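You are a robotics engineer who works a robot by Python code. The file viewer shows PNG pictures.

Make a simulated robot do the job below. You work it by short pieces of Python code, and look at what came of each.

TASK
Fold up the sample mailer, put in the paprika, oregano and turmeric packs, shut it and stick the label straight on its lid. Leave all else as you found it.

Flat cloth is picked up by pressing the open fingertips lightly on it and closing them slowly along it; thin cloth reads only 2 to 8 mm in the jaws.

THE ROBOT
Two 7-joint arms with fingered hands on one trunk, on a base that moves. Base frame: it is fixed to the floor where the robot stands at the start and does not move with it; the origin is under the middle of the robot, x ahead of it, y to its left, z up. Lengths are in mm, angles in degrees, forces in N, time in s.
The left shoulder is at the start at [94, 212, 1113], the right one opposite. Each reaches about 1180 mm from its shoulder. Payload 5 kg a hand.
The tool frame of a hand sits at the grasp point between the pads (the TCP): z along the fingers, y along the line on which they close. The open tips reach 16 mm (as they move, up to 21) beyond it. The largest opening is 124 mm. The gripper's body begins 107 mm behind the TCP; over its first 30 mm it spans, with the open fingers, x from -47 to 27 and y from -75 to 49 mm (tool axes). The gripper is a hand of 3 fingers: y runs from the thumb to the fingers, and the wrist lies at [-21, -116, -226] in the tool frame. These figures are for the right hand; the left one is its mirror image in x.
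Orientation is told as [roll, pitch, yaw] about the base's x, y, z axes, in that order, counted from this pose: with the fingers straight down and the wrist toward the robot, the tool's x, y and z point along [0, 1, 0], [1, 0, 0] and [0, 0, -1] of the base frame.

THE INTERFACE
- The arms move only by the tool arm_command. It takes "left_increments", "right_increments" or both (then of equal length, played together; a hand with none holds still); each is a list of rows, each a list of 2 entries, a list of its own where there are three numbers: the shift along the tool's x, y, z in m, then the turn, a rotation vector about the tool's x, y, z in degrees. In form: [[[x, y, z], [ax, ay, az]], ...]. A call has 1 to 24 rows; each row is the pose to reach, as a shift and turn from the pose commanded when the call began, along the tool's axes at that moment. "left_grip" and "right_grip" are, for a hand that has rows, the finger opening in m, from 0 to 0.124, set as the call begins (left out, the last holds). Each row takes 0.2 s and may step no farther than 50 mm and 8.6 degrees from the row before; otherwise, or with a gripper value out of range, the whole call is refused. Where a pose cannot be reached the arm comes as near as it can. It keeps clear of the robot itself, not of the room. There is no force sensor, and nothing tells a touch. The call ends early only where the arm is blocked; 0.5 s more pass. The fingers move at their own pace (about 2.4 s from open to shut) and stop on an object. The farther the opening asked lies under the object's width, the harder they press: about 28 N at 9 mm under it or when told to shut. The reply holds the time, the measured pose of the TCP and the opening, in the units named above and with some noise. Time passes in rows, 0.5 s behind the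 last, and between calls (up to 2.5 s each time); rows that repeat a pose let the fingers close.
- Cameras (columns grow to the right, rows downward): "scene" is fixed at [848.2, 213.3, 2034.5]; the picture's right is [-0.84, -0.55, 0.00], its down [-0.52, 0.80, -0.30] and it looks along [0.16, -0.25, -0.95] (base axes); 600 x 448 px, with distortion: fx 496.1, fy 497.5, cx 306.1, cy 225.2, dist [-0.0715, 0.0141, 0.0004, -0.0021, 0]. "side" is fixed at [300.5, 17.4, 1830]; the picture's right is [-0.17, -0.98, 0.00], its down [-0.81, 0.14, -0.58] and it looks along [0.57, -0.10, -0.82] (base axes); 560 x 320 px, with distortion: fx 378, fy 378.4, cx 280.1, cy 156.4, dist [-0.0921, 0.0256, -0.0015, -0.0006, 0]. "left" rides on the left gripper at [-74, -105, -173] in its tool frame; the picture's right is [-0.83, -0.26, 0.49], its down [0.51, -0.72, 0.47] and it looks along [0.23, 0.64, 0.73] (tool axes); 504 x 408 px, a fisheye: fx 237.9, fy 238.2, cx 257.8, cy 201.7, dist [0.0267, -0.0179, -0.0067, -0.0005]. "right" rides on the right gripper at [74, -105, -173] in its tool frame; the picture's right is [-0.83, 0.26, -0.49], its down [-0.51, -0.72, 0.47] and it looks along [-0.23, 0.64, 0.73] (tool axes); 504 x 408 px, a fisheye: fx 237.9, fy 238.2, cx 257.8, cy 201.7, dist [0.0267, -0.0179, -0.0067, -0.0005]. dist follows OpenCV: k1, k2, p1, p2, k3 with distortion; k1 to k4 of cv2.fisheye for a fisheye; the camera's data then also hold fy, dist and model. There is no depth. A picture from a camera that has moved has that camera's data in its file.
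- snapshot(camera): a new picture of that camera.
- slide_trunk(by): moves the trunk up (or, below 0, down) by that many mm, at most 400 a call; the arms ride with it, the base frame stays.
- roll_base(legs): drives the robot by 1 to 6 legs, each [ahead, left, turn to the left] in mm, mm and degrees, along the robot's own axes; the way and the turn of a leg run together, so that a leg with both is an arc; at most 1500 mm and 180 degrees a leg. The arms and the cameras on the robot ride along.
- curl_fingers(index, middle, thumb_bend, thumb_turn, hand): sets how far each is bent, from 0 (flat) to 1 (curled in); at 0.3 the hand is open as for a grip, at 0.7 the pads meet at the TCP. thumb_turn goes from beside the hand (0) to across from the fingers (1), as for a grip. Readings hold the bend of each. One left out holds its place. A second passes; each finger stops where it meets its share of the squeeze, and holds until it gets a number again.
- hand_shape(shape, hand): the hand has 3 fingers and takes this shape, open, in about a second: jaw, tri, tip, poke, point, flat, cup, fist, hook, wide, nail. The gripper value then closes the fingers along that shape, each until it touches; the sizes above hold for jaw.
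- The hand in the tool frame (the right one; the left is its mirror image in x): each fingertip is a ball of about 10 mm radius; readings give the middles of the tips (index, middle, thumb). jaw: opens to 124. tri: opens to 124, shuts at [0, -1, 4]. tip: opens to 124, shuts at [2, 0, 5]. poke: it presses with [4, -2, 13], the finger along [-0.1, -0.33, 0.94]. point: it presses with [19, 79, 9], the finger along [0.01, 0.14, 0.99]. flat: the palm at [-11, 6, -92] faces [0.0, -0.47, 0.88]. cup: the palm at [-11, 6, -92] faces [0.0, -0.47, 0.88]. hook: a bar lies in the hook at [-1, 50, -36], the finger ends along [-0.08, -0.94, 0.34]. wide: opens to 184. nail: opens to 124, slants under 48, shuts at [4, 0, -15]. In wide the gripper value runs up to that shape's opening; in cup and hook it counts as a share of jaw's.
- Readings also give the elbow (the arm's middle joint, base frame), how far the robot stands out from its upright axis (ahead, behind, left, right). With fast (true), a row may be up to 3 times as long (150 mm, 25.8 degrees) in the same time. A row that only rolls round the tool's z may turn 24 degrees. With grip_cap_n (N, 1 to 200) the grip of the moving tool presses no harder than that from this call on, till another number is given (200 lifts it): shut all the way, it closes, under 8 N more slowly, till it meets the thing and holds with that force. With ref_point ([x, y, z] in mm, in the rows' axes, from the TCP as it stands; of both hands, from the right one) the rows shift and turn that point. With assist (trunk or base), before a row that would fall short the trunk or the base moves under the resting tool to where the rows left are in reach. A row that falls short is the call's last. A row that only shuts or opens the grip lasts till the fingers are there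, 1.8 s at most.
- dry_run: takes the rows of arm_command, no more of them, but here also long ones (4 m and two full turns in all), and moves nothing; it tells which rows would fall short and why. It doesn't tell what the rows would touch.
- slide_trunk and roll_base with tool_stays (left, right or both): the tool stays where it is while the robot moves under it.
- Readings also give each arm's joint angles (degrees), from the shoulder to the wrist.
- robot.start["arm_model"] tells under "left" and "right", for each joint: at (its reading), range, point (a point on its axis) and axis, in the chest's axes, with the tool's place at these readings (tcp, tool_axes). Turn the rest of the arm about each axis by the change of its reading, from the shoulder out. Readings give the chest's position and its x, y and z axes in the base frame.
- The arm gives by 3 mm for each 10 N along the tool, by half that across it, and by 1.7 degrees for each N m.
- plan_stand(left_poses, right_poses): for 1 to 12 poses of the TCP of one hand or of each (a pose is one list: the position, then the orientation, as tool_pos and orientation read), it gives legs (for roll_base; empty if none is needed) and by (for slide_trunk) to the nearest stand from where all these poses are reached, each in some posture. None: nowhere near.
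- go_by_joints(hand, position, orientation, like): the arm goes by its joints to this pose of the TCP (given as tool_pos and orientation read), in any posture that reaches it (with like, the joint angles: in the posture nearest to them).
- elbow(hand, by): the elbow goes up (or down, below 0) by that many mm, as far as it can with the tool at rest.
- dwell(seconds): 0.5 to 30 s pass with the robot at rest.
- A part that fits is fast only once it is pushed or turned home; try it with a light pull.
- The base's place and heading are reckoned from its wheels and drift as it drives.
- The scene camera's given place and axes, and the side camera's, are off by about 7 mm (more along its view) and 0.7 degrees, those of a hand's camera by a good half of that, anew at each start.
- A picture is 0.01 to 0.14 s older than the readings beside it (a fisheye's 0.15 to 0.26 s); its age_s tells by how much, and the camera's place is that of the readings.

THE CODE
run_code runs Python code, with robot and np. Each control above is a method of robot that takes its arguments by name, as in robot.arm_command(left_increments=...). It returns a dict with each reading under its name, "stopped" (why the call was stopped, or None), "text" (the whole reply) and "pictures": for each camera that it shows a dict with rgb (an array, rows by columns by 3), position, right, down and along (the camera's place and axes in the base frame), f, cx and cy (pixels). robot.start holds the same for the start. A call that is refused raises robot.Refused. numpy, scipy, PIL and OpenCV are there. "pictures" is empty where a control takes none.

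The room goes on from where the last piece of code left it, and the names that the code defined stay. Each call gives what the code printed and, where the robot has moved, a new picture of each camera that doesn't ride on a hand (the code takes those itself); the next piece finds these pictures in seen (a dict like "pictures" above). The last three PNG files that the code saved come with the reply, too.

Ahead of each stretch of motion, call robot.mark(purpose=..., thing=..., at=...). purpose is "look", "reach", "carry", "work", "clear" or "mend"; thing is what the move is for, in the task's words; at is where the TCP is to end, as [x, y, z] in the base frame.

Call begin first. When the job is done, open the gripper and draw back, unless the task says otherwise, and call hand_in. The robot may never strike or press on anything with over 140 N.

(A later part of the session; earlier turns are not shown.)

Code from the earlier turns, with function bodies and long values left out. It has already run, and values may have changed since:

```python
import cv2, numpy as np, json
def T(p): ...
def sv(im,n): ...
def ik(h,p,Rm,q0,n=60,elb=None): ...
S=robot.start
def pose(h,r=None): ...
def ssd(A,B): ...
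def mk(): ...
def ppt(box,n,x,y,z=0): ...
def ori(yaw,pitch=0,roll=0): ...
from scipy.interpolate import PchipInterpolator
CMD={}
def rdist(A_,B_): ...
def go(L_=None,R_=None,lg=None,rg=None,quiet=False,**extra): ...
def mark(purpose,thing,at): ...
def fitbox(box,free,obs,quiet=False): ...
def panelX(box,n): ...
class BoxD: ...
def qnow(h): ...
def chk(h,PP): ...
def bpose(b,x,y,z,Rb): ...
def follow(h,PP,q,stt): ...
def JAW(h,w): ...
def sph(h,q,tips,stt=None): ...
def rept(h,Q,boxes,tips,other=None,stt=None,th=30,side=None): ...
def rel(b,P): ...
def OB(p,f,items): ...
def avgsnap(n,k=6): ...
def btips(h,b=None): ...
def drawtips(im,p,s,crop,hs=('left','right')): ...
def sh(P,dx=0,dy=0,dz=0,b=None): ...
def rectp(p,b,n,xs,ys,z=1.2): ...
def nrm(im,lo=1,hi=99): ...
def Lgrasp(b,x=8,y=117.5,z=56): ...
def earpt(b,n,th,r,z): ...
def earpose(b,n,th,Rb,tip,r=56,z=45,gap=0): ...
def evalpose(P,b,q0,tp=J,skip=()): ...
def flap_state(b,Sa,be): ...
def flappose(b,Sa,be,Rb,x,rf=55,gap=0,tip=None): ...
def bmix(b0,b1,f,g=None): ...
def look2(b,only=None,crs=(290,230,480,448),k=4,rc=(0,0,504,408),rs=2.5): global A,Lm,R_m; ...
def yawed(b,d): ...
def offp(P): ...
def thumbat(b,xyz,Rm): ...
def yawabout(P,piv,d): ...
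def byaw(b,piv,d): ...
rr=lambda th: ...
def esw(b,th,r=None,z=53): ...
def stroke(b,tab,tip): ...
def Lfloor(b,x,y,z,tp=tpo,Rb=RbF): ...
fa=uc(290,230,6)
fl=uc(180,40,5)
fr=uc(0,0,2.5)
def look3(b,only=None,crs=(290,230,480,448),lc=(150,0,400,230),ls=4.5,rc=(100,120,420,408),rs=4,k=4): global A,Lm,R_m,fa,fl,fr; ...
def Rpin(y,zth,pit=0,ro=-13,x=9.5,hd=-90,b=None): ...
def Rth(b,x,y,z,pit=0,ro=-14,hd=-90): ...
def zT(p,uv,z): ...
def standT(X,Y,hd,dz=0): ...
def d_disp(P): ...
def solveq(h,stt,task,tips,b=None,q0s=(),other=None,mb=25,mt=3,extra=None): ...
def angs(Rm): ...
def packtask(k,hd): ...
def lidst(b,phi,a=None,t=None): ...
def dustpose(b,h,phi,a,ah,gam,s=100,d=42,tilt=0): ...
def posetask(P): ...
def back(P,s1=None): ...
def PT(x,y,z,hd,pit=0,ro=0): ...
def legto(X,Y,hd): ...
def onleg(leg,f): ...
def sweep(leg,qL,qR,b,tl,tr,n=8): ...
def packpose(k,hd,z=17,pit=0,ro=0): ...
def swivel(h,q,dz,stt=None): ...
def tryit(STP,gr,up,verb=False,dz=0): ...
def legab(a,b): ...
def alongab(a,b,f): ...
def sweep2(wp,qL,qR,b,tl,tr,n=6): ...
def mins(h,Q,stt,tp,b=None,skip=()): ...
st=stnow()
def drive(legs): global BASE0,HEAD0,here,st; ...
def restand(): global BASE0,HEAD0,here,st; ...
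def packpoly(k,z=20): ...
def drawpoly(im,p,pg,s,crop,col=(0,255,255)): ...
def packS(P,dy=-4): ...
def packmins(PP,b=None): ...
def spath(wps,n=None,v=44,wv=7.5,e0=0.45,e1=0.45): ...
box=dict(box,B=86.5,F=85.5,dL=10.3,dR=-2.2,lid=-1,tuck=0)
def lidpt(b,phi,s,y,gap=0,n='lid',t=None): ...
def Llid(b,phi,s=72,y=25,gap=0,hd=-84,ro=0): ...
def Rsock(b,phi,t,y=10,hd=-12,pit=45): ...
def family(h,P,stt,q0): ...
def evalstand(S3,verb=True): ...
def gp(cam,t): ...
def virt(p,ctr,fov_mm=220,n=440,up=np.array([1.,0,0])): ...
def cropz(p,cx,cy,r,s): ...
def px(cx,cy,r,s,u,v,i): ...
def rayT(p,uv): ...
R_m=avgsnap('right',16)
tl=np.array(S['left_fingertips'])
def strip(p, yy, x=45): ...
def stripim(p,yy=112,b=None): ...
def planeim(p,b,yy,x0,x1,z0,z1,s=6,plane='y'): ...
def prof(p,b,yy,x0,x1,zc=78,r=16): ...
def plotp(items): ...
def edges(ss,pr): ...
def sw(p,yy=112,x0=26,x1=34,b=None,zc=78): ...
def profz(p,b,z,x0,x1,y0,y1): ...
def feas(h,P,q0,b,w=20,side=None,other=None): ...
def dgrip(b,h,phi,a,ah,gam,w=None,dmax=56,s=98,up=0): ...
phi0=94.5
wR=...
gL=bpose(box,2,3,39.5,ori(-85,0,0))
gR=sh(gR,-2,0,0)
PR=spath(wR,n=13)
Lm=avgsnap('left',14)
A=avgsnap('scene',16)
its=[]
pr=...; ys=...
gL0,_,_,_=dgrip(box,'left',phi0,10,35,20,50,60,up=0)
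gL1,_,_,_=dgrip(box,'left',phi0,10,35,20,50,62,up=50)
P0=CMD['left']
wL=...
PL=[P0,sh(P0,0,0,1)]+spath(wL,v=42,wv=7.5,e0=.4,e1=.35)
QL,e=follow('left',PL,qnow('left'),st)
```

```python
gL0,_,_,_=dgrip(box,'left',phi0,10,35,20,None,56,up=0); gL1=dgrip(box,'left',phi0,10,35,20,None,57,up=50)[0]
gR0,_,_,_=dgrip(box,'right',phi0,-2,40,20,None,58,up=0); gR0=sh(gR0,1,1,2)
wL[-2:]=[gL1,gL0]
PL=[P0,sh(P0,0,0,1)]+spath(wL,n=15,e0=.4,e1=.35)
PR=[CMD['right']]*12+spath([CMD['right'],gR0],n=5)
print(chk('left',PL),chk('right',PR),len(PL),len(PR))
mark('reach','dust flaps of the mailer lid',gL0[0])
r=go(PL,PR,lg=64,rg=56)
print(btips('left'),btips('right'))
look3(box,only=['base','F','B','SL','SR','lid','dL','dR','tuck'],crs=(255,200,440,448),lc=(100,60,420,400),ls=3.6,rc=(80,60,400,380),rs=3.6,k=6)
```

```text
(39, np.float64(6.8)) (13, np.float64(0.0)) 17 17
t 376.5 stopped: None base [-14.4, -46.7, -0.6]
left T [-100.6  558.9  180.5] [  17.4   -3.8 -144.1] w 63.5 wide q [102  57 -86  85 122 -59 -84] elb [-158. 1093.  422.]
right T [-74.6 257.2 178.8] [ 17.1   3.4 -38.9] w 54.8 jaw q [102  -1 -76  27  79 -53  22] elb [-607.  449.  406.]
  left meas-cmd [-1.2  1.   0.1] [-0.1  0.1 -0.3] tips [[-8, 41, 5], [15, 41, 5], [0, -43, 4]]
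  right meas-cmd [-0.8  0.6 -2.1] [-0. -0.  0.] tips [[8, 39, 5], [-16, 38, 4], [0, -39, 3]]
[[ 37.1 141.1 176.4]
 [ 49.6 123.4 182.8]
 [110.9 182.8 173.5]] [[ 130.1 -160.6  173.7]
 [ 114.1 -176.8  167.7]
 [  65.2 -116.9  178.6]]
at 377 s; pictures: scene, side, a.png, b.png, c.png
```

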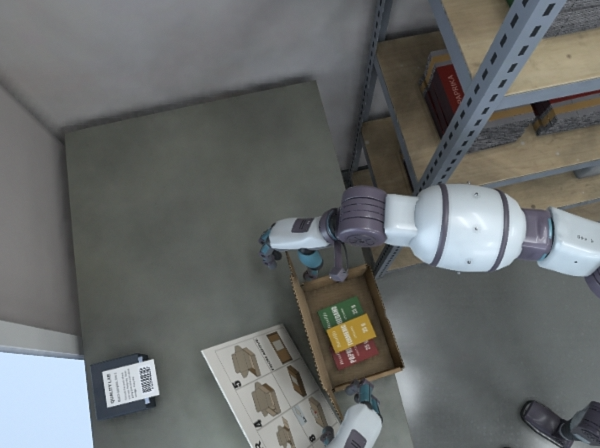

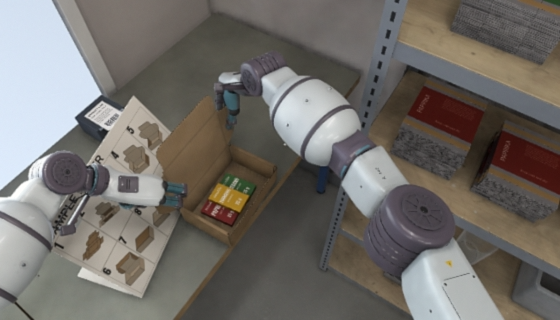

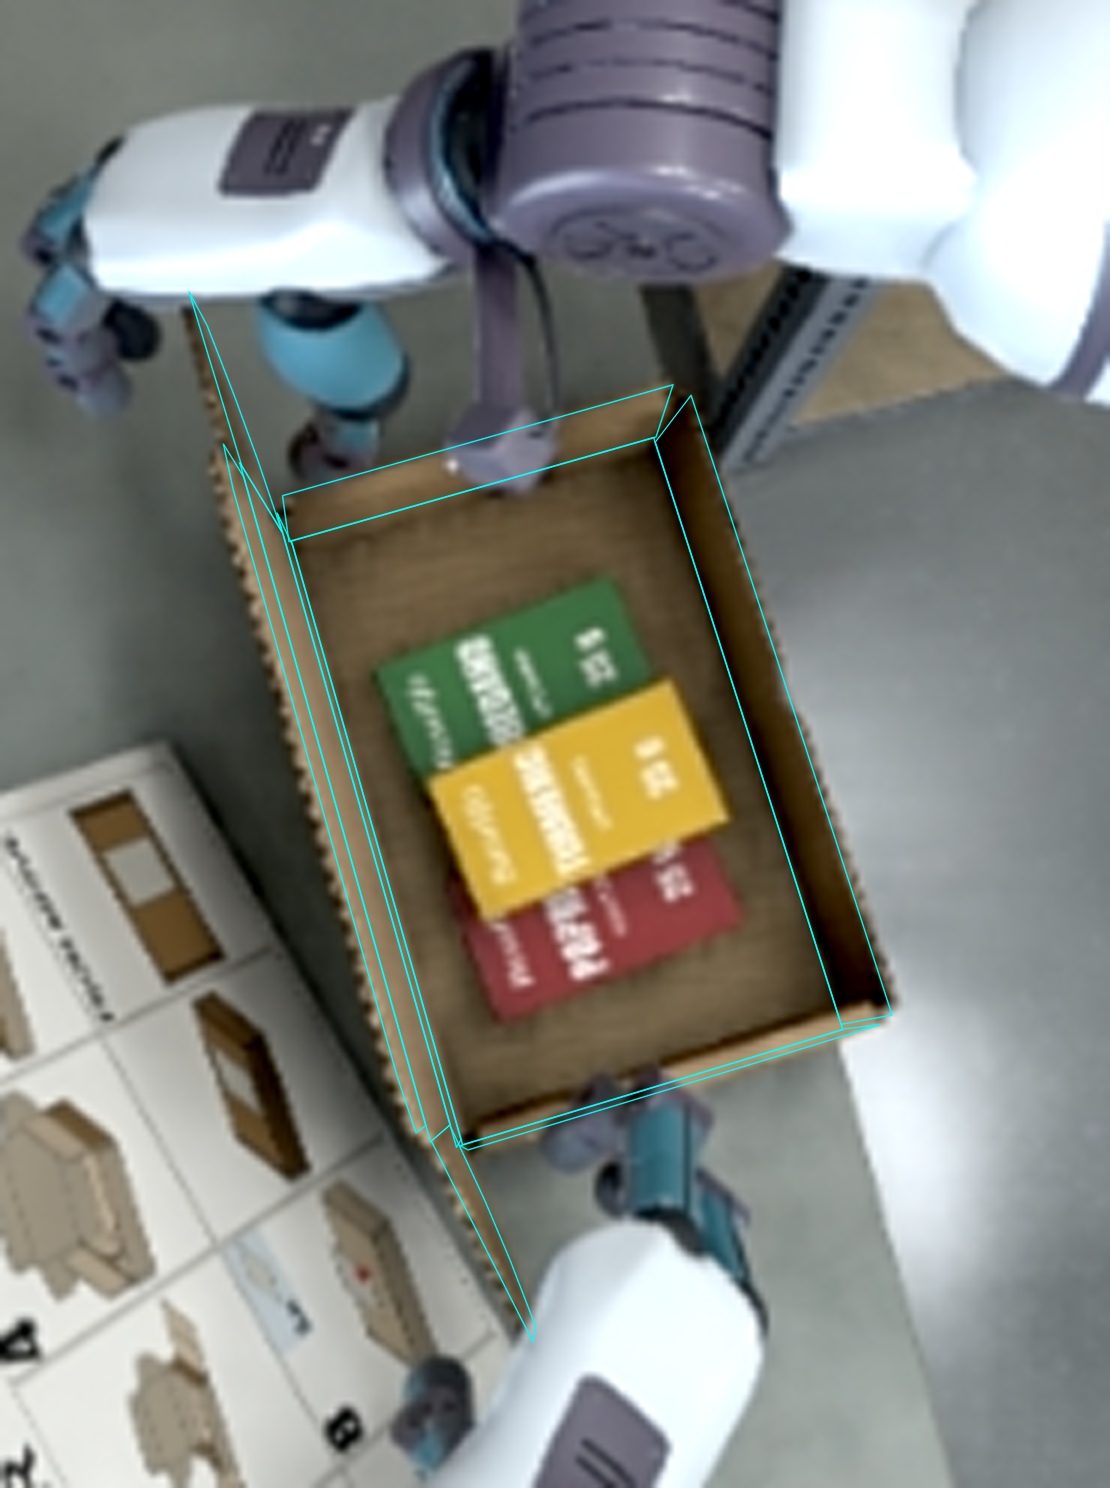

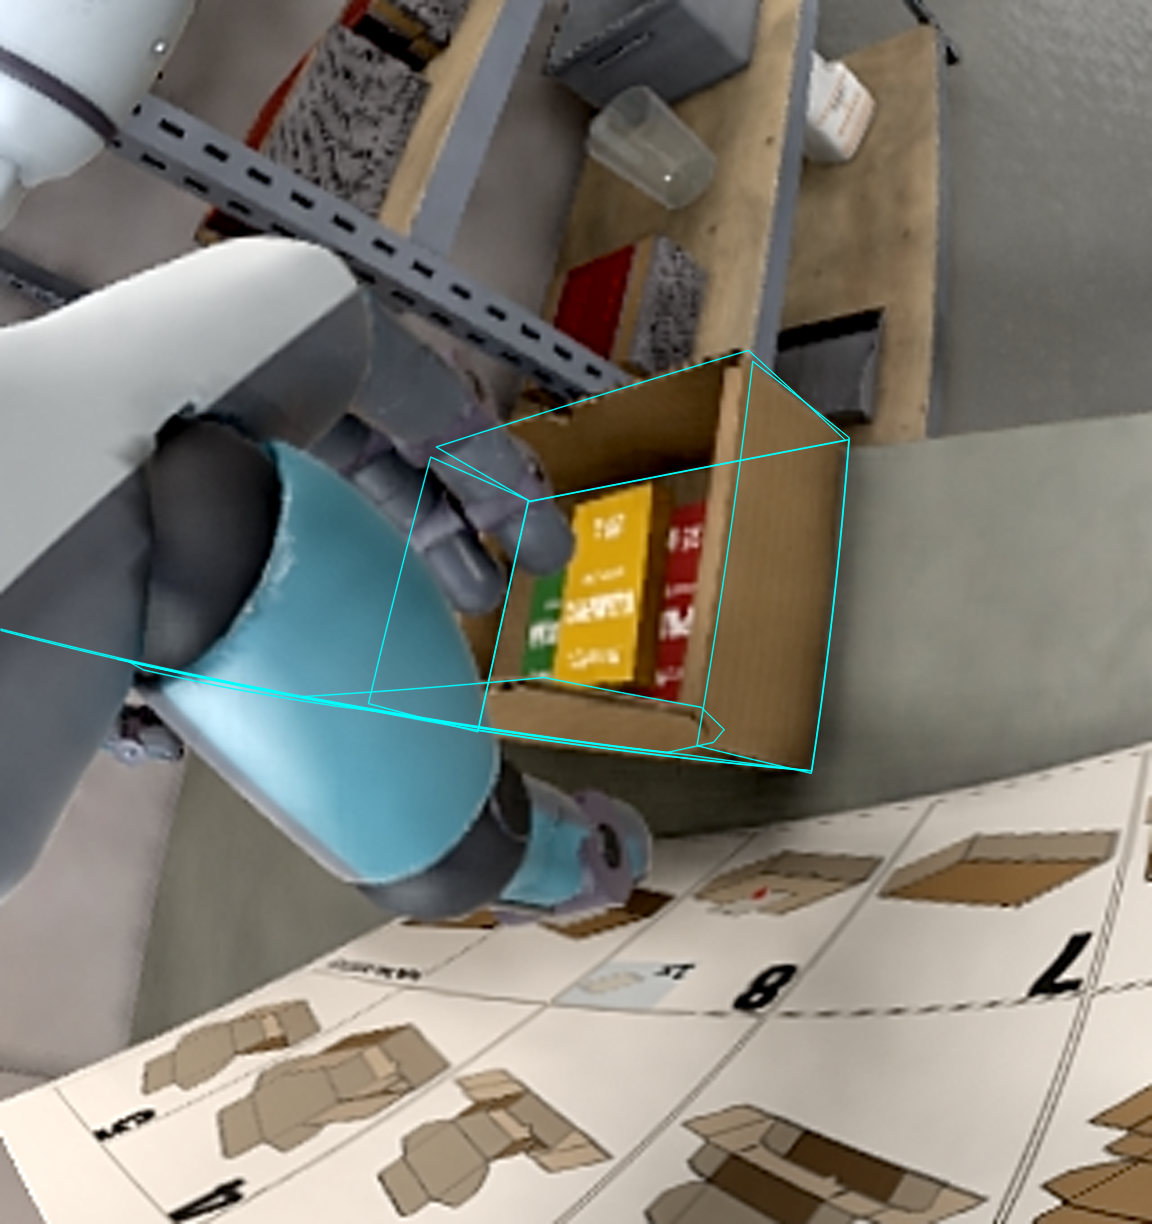

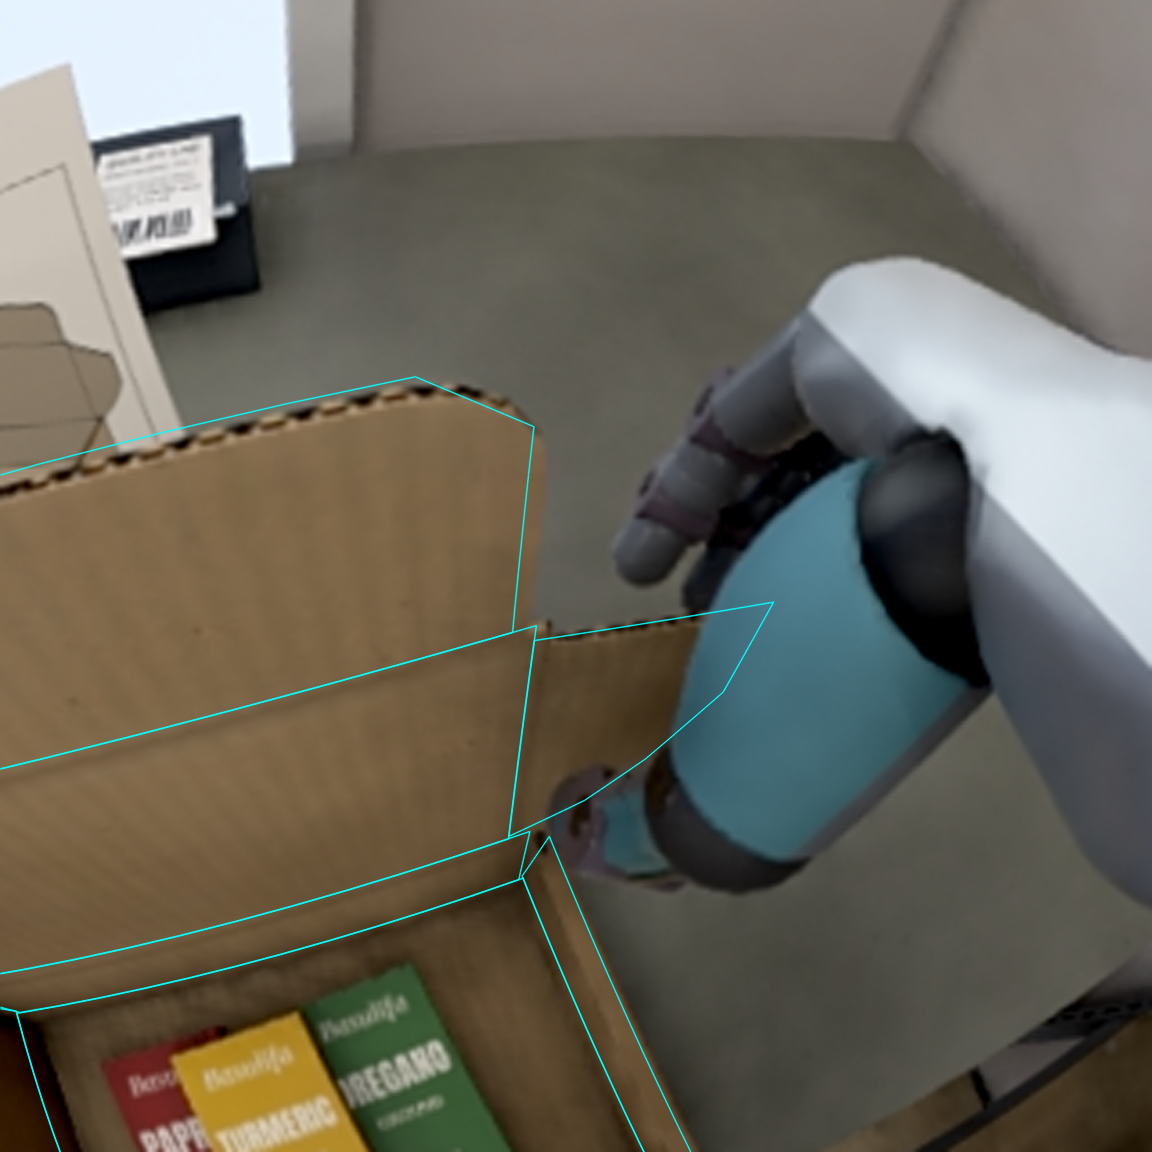

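```python
def dR_(a,ah=40,phi=phi0,g=20,b=None): return dgrip(b or box,'right',phi,a,ah,g,None,56+max(ah-a,0)/21)[0]
def dL_(a,ah=35,phi=phi0,g=20,b=None): return dgrip(b or box,'left',phi,a,ah,g,None,56)[0]
PR=[CMD['right']]*2+[sh(dR_(a),1,1,2) for a in (3,12,22,31,37,40,40)]
PL=[CMD['left']]*3+[dL_(a) for a in (11,16,24,31,35,35)]
print(chk('left',PL),chk('right',PR))
mark('work','dust flaps of the mailer lid',PR[-1][0])
r=go(PL,PR,lg=0,rg=0,grip_cap_n=200)
print(btips('left'),btips('right'))
bq=dict(box,dL=35,dR=40)
look3(bq,only=['base','F','B','SL','SR','lid','dL','dR','tuck'],crs=(255,200,440,448),lc=(100,60,420,400),ls=3.6,rc=(80,60,400,380),rs=3.6,k=6)
```

```text
(6, np.float64(0.0)) (8, np.float64(0.0))
t 380.5 stopped: None base [-14.3, -46.7, -0.6]
left T [-116.8  551.2  179.6] [  17.3   -3.7 -144.3] w 3.0 wide q [102  57 -86  87 121 -58 -82] elb [-159. 1091.  418.]
right T [-107.6  254.1  181.6] [ 17.1   3.4 -38.9] w 5.5 jaw q [103   8 -80  42  78 -53  30] elb [-659.  404.  401.]
  left meas-cmd [-1.2  1.4 -2.1] [ 0.1  0.1 -0.6] tips [[-6, 3, 2], [16, 7, 3], [1, -14, 2]]
  right meas-cmd [-1.3 -2.9 -1.9] [-0. -0.  0.] tips [[8, 3, 4], [-16, 13, 3], [-2, -12, 2]]
[[ 52.5 154.9 175.9]
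 [ 61.6 134.9 181.6]
 [ 70.3 158.7 177.4]] [[  69.3 -139.8  180.2]
 [  62.  -163.6  173. ]
 [  51.2 -138.5  180.1]]
at 381 s; pictures: scene, side, a.png, b.png, c.png
```

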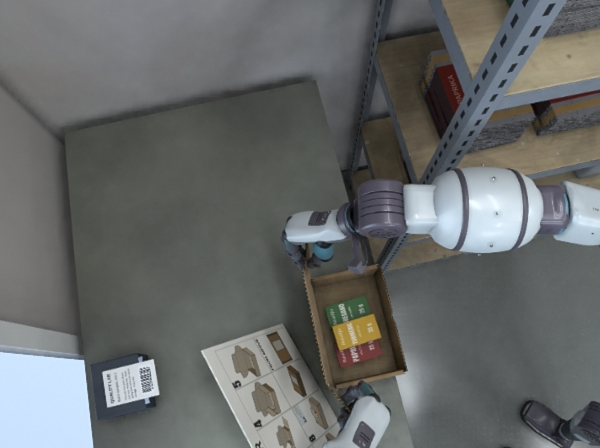

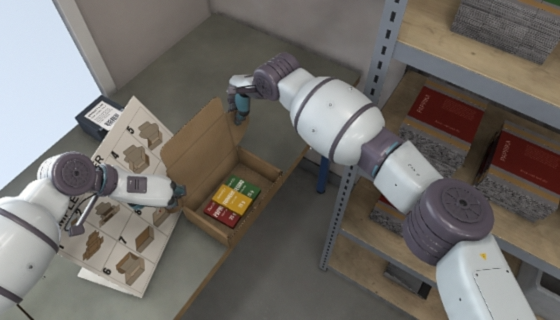

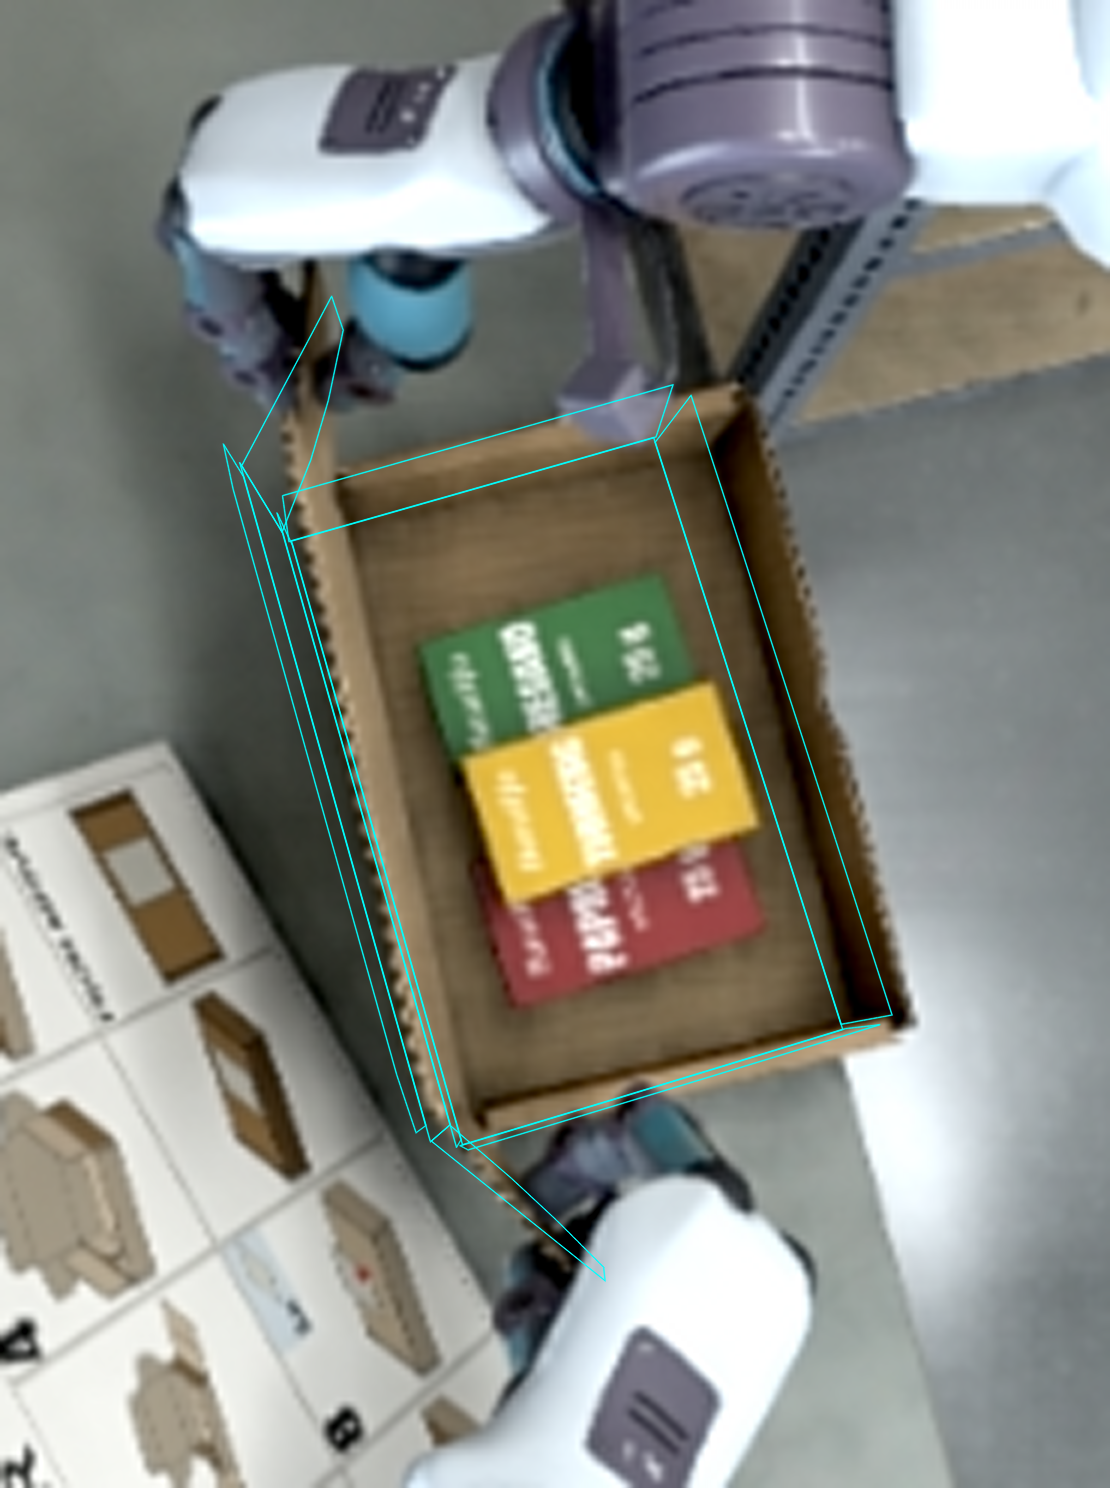

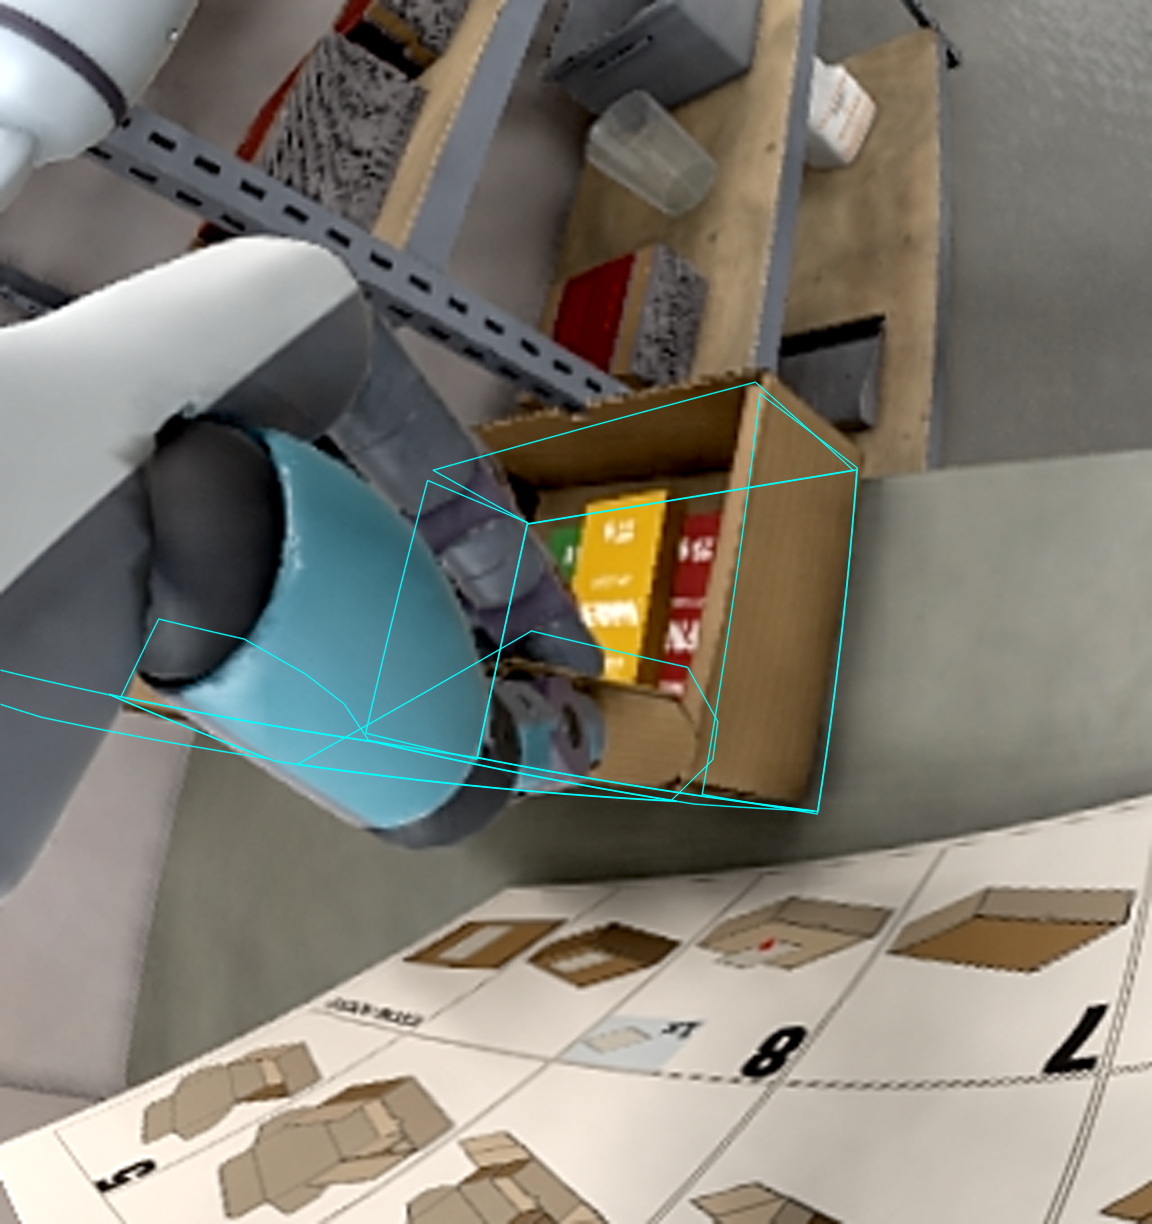

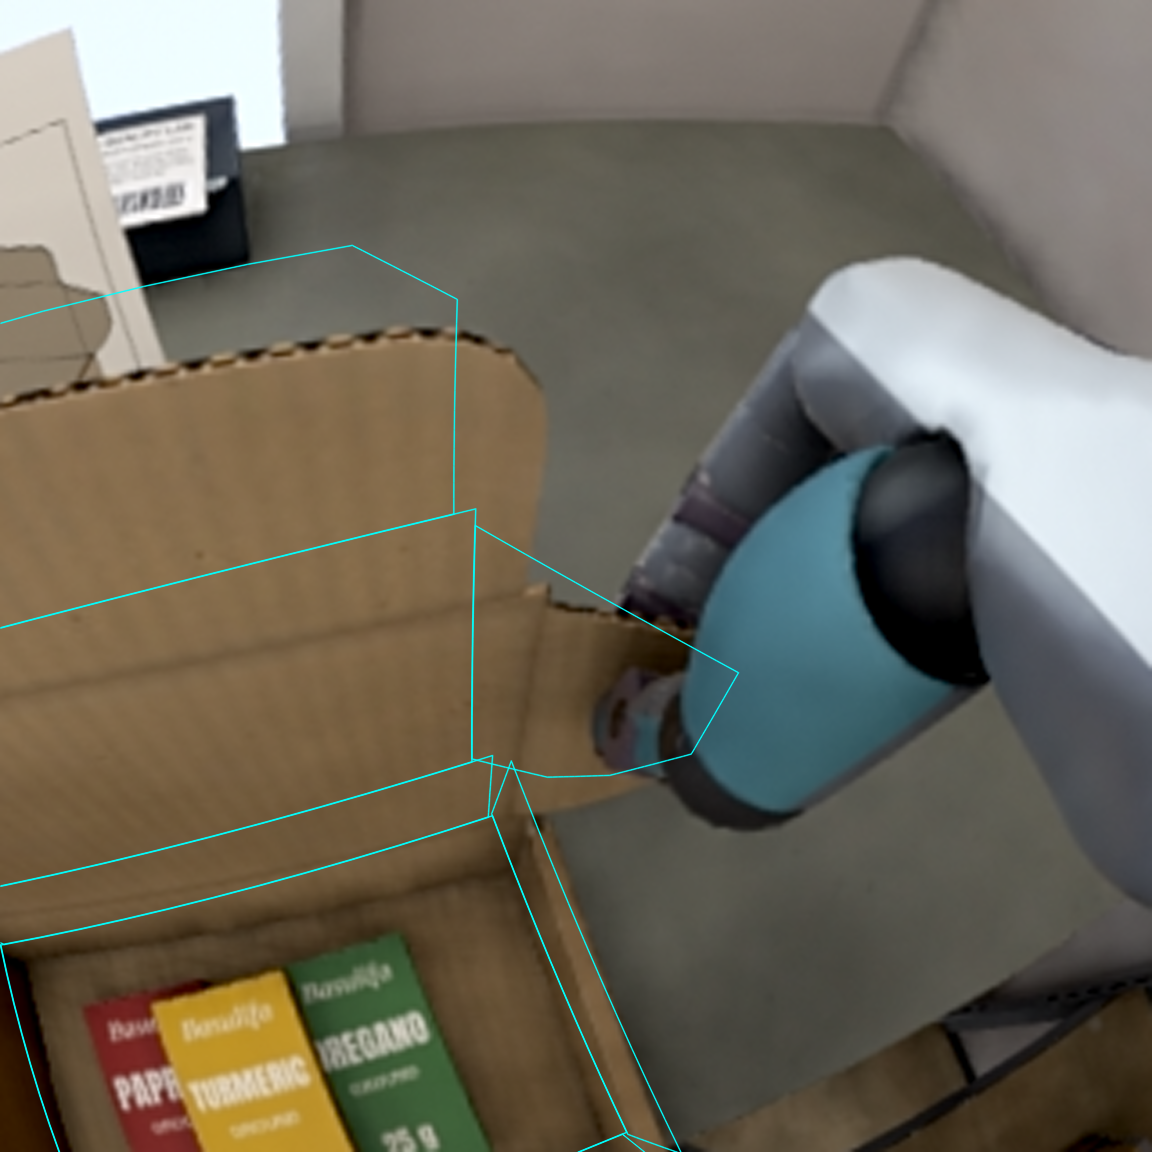

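```python
obs=OB(A,fa,[('F',(-154,-118,0),(752,395)),('F',(-154,118,0),(912,1020)),('SR',(-77,-196.6,0),(738,385)),('SR',(77,-196.6,0),(336,472)),('SL',(77,196.6,0),(478,1138)),('SL',(-77,196.6,0),(900,1040))])
obs+=OB(R_m,fr,[('lid',(302,-112,0),(548,588)),('tuck',(360,-109,0),(545,395)),('SR',(77,-196.6,0),(545,812))])
obs+=OB(Lm,fl,[('SL',(-77,196.6,0),(768,378)),('SL',(-77,120,0),(860,462)),('SL',(77,120,0),(805,800))])
b1=fitbox(dict(bq,dL=25,dR=18),['x','y','yaw','lid'],obs)
look3(b1,only=['F','SL','SR','lid','dL','dR','tuck'],crs=(270,220,440,440),lc=(200,140,360,300),ls=7,rc=(180,130,340,310),rs=7,k=6)
```

```text
{'c': (-185.5, 398.1), 'yaw': -2.8, 'B': 86.5, 'lid': -0.2, 'F': 85.5, 'dL': 25.0, 'eBL': 90.0, 'eFL': 90.0, 'z': 1.0, 'SL': 90.0, 'TL': 90.0, 'IL': 90.0, 'dR': 18.0, 'eFR': 90.0, 'eBR': 90.0, 'SR': 87.0, 'rx': 0.0, 'ry': 0.0, 'TR': 90.0, 'IR': 90.0, 'tuck': 0.0} res [[-0.4, 0.1], [-0.3, 1.1], [-1.0, -0.2], [-0.1, -0.8], [-0.0, -1.2], [-0.5, -0.7], [-1.2, 0.7], [4.2, -0.8], [-0.4, -0.1], [1.0, 0.2], [2.1, -2.0], [0.9, -0.3]]
at 381 s; pictures: a.png, b.png, c.png
```

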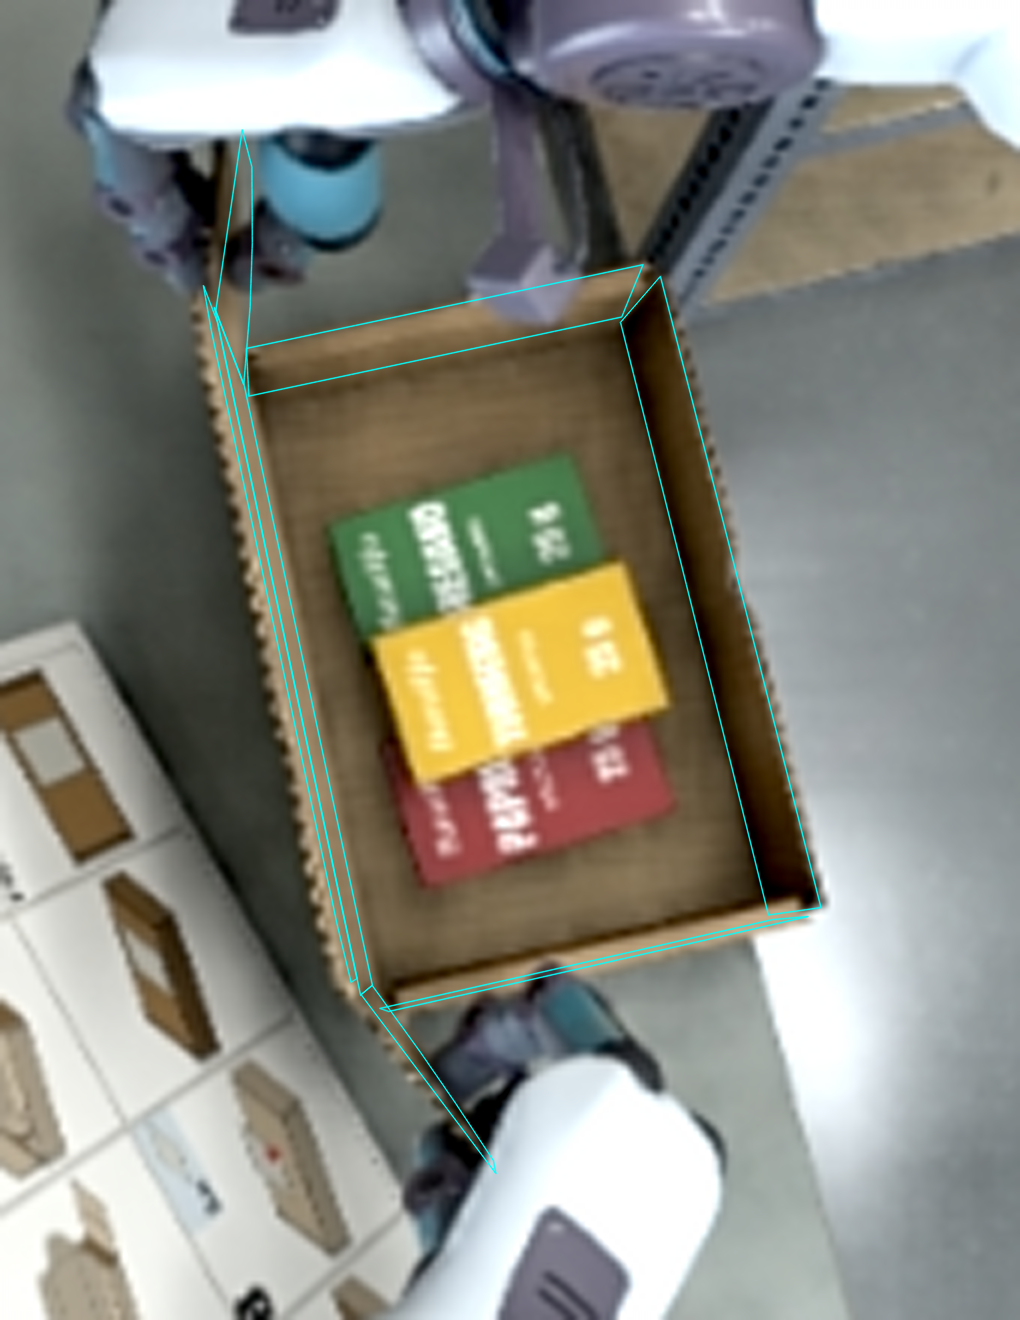

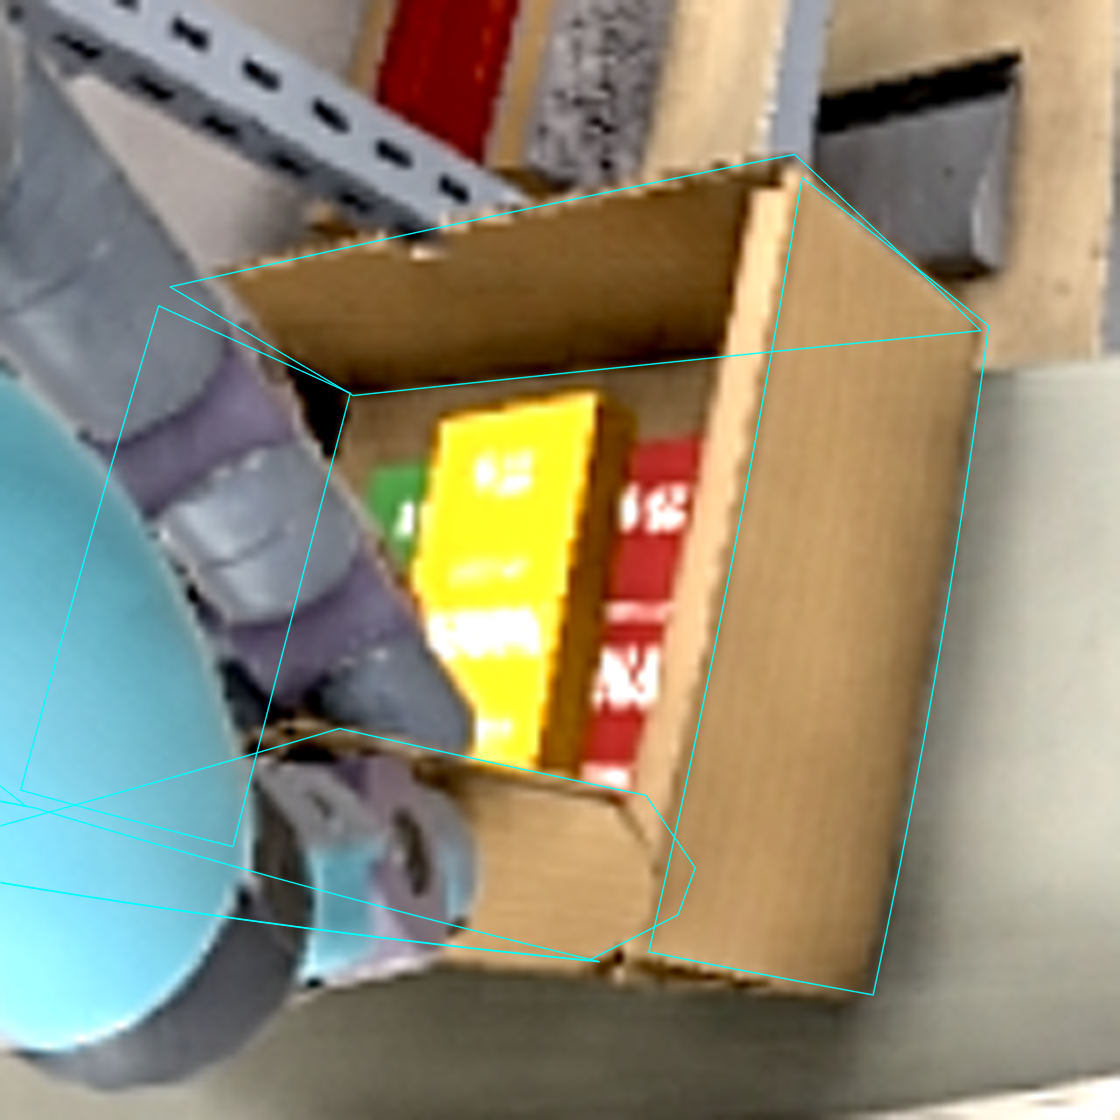

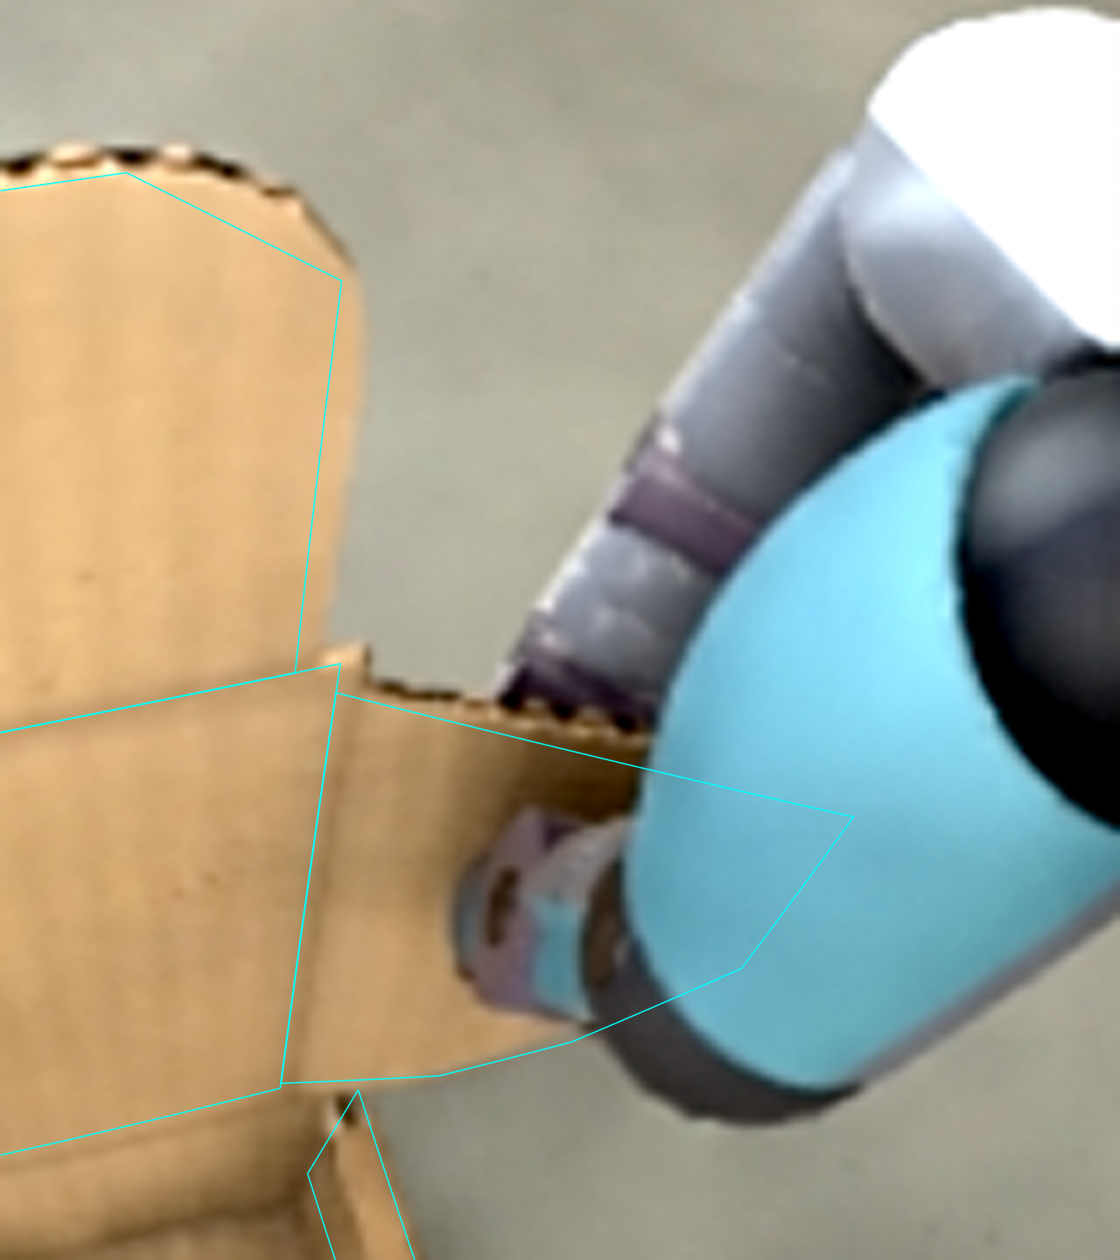

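```python
b1.update(dR=17,dL=24)
def tipsT(h): p,Rm=pose(h); return np.array(S[h+'_fingertips'])@Rm.T+p
def inflap(b,h,P):
    n='dL' if h=='left' else 'dR'; sg=1 if h=='left' else -1; Rf,tf=panelX(b,n); q=(P-tf)@Rf; return np.c_[q[:,0]-154,sg*q[:,1]-110,q[:,2]]
GP={}
for h in ('left','right'):
    tt=tipsT(h); print(h,inflap(b1,h,tt).round(1).tolist()); t=np.array(S[h+'_fingertips']); pc=.5*t[2]+.25*(t[0]+t[1])
    p,Rm=pose(h); q=inflap(b1,h,(p+Rm@pc)[None])[0]; GP[h]=(pc,q,pose(h)[0]-CMD[h][0]); print(pc.round(1),q.round(1),GP[h][2].round(1))
def hold(h,b,phi,a,ah,g=20,dz=0):
    n='dL' if h=='left' else 'dR'; sg=1 if h=='left' else -1; pc,q,off=GP[h]
    (_,Rm),_=dustpose(b,h,phi,a,ah,g); P=ppt(lidst(b,phi,a),n,154+q[0],sg*(110+q[1]),0)
    return P-Rm@pc-off+np.array([0,0,dz]),Rm
for h,a,ah in (('left',24,31),('right',17,44)):
    P=hold(h,b1,93.7,a,ah); print((P[0]-CMD[h][0]).round(1),round(rdist(P[1],CMD[h][1]),1))
```

```text
left [[95.2, 57.2, 9.3], [101.5, 35.4, 8.0], [97.8, 54.8, -8.6]]
[ 2.9 -4.2  2.2] [98.1 50.5  0. ] [-1.2  1.4 -2.1]
right [[101.9, 21.8, -11.9], [94.3, 46.5, -14.0], [100.6, 27.1, 5.3]]
[-2.9 -1.9  2.6] [99.4 30.6 -3.8] [-1.3 -2.9 -1.9]
[ 0.1  0.7 -0.1] 8.0
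[-3.6  0.9  0.3] 8.0
at 381 s; pictures: none, as the robot has not moved
```

```python
GP['right']=(GP['right'][0],np.array([99.4,29.5,0]),GP['right'][2]+np.array([-2.5,0,0]))
def lerpb(b0,b1_,f): return dict(b0,c=tuple(np.array(b0['c'])*(1-f)+np.array(b1_['c'])*f),yaw=b0['yaw']*(1-f)+b1_['yaw']*f,B=b0['B']*(1-f)+b1_['B']*f)
bt=dict(box,c=(-175,398),yaw=0,B=87.5)
def seq(keys,n,bs_,ease=True):
    K=np.array(keys,float); t=np.arange(1,n+1)/n; t=t-0.35*np.sin(2*np.pi*t)/(2*np.pi) if ease else t
    V=PchipInterpolator(K[:,0],K[:,1:])(t); PL=[];PR=[];BB=[]
    for x,(phi,aL,aR,hL,hR,g,dz) in zip(t,V):
        b=lerpb(bs_[0],bs_[1],x); PL.append(hold('left',b,phi,aL,hL,g,dz)); PR.append(hold('right',b,phi,aR,hR,g,dz)); BB.append(dict(lidst(b,phi),dL=aL,dR=aR))
    return PL,PR,BB
PL,PR,BB=seq([(0,93.7,24,17,39,36,20,0),(.5,92,52,52,64,72,20,-.5),(1,86,86,86,95,105,20,-1)],12,(b1,bt))
print(chk('left',PL),chk('right',PR))
tL=np.array(S['left_fingertips']); tR=np.array(S['right_fingertips'])
QL,e=follow('left',PL,qnow('left'),st); QR,e2=follow('right',PR,qnow('right'),st); print(e,e2)
rept('left',QL[1::2],BB[1::2],tL,th=15); rept('right',QR[1::2],BB[1::2],tR,th=15)
print([round(ssd(sph('right',a,tR),sph('left',b,tL))) for a,b in zip(QR,QL)])
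PL2,PR2,BB2=seq([(0,86,86,86,95,105,20,-1),(.35,74,95,95,101,112,20,-1),(.7,58,94,94,98,108,19,-1.5),(1,46,88,88,92,96,15,-2)],10,(bt,dict(bt,B=89.5)))
QL2,e=follow('left',PL2,QL[-1],st); QR2,e2=follow('right',PR2,QR[-1],st); print(e,e2)
rept('left',QL2[1::2],BB2[1::2],tL,th=15); rept('right',QR2[1::2],BB2[1::2],tR,th=15)
print([round(ssd(sph('right',a,tR),sph('left',b,tL))) for a,b in zip(QR2,QL2)])
```

```text
(7, np.float64(6.7)) (4, np.float64(7.5))
0.09133240239467418 0.24646204285602236
0 [57, 152, 182] [103, 58, -88, 91, 116, -54, -72]  | dL:-3#19
1 [50, 146, 182] [105, 58, -91, 95, 108, -48, -58]  | dL:-3#19
2 [40, 137, 181] [109, 58, -96, 100, 93, -42, -35]  | dL:-2#26
3 [31, 126, 180] [112, 57, -99, 105, 73, -43, -6]  | dL:-3#26
4 [24, 116, 177] [111, 54, -99, 107, 58, -50, 15]  | dL:-3#26
5 [20, 108, 175] [111, 52, -99, 108, 49, -56, 27]  | dL:-3#26
0 [81, -134, 184] [103, 10, -84, 49, 70, -53, 48]  | lid:9#13 dR:-4#26
1 [74, -131, 184] [104, 11, -87, 55, 61, -56, 68]  | lid:8#13 dR:-3#26
2 [67, -126, 184] [105, 10, -90, 59, 53, -64, 89]  | lid:7#13 dR:-3#13
3 [59, -120, 183] [105, 9, -91, 61, 47, -72, 106]  | lid:7#13 dR:-4#13
4 [52, -115, 182] [105, 7, -91, 61, 45, -78, 117]  | lid:7#13 dR:-5#13
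5 [48, -112, 181] [105, 6, -91, 61, 44, -82, 124]  | lid:7#13 dR:-5#13
[186, 176, 165, 153, 142, 117, 92, 71, 54, 40, 31, 24]
0.1652501664561804 0.2036244051731074
0 [13, 103, 170] [110, 49, -100, 110, 41, -62, 34]  | dL:-3#26
1 [0, 99, 160] [108, 47, -102, 113, 30, -69, 40]  | dL:-3#26
2 [-16, 100, 141] [106, 43, -106, 115, 16, -77, 42]  | dL:-3#26
3 [-25, 102, 124] [105, 42, -110, 116, 8, -80, 41]  | dL:-3#26
4 [-30, 106, 113] [105, 41, -112, 117, 6, -80, 39]  | dL:-3#26
0 [39, -109, 177] [104, 8, -90, 65, 42, -83, 132]  | lid:7#13 tuck:13#23 dR:-6#13
1 [26, -107, 170] [101, 12, -90, 72, 38, -81, 142]  | lid:7#13 tuck:12#23 dR:-6#13
2 [7, -107, 156] [98, 19, -90, 82, 29, -73, 152]  | lid:6#13 tuck:14#23 dR:-7#13
3 [-5, -108, 142] [95, 24, -91, 87, 19, -64, 157]  | lid:6#13 dR:-7#13
4 [-11, -110, 134] [93, 27, -92, 88, 11, -57, 158]  | lid:6#13 dR:-7#13
[20, 17, 14, 13, 13, 15, 18, 23, 28, 34]
at 381 s; pictures: none, as the robot has not moved
```

```python
def closest(A_,B_):
    D=np.linalg.norm(A_[:,None,:3]-B_[None,:,:3],axis=2)-A_[:,None,3]-B_[None,:,3]; i,j=np.unravel_index(D.argmin(),D.shape); return round(D.min()),int(i),int(j)
for phi in (80,60,46):
  for hL,hR,gl,gr in [(95,108,20,20),(90,100,20,20),(95,108,12,28),(95,108,28,12),(85,108,20,20),(92,104,14,26)]:
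    ql_,_=ik('left',*(lambda P:(st[1].T@(P[0]-st[0]),st[1].T@P[1]))(hold('left',bt,phi,92,hL,gl)),QL2[3],n=100)
    qr_,e=ik('right',*(lambda P:(st[1].T@(P[0]-st[0]),st[1].T@P[1]))(hold('right',bt,phi,92,hR,gr)),QR2[3],n=100)
    SL_,SR_=sph('left',ql_,tL),sph('right',qr_,tR); bd=BoxD(lidst(bt,phi,92),['lid','tuck'])
    print(phi,hL,hR,gl,gr,closest(SR_,SL_),qr_.round()[-1],round(e,1),bd.d(SL_).min().round(),bd.d(SR_).min().round())
```

```text
80 95 108 20 20 (18, 0, 4) 133.0 0.0 25.0 6.0
80 90 100 20 20 (25, 0, 4) 128.0 0.1 26.0 5.0
80 95 108 12 28 (5, 0, 4) 141.0 0.0 24.0 7.0
80 95 108 28 12 (44, 0, 4) 124.0 0.0 25.0 6.0
80 85 108 20 20 (21, 0, 4) 133.0 0.0 27.0 6.0
80 92 104 14 26 (12, 0, 4) 136.0 0.0 25.0 6.0
60 95 108 20 20 (17, 0, 4) 153.0 0.0 24.0 6.0
60 90 100 20 20 (24, 0, 4) 149.0 0.0 25.0 5.0
60 95 108 12 28 (4, 0, 4) 162.0 0.0 24.0 6.0
60 95 108 28 12 (44, 0, 4) 144.0 0.1 25.0 6.0
60 85 108 20 20 (20, 0, 4) 153.0 0.0 26.0 6.0
60 92 104 14 26 (12, 0, 4) 158.0 0.0 24.0 6.0
46 95 108 20 20 (17, 0, 4) 168.0 0.1 24.0 6.0
46 90 100 20 20 (24, 0, 4) 165.0 0.2 25.0 5.0
46 95 108 12 28 (4, 0, 4) 170.0 0.1 23.0 7.0
46 95 108 28 12 (43, 0, 4) 159.0 0.0 24.0 6.0
46 85 108 20 20 (20, 0, 4) 168.0 0.1 26.0 6.0
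46 92 104 14 26 (12, 0, 4) 170.0 0.0 24.0 6.0
at 381 s; pictures: none, as the robot has not moved
```

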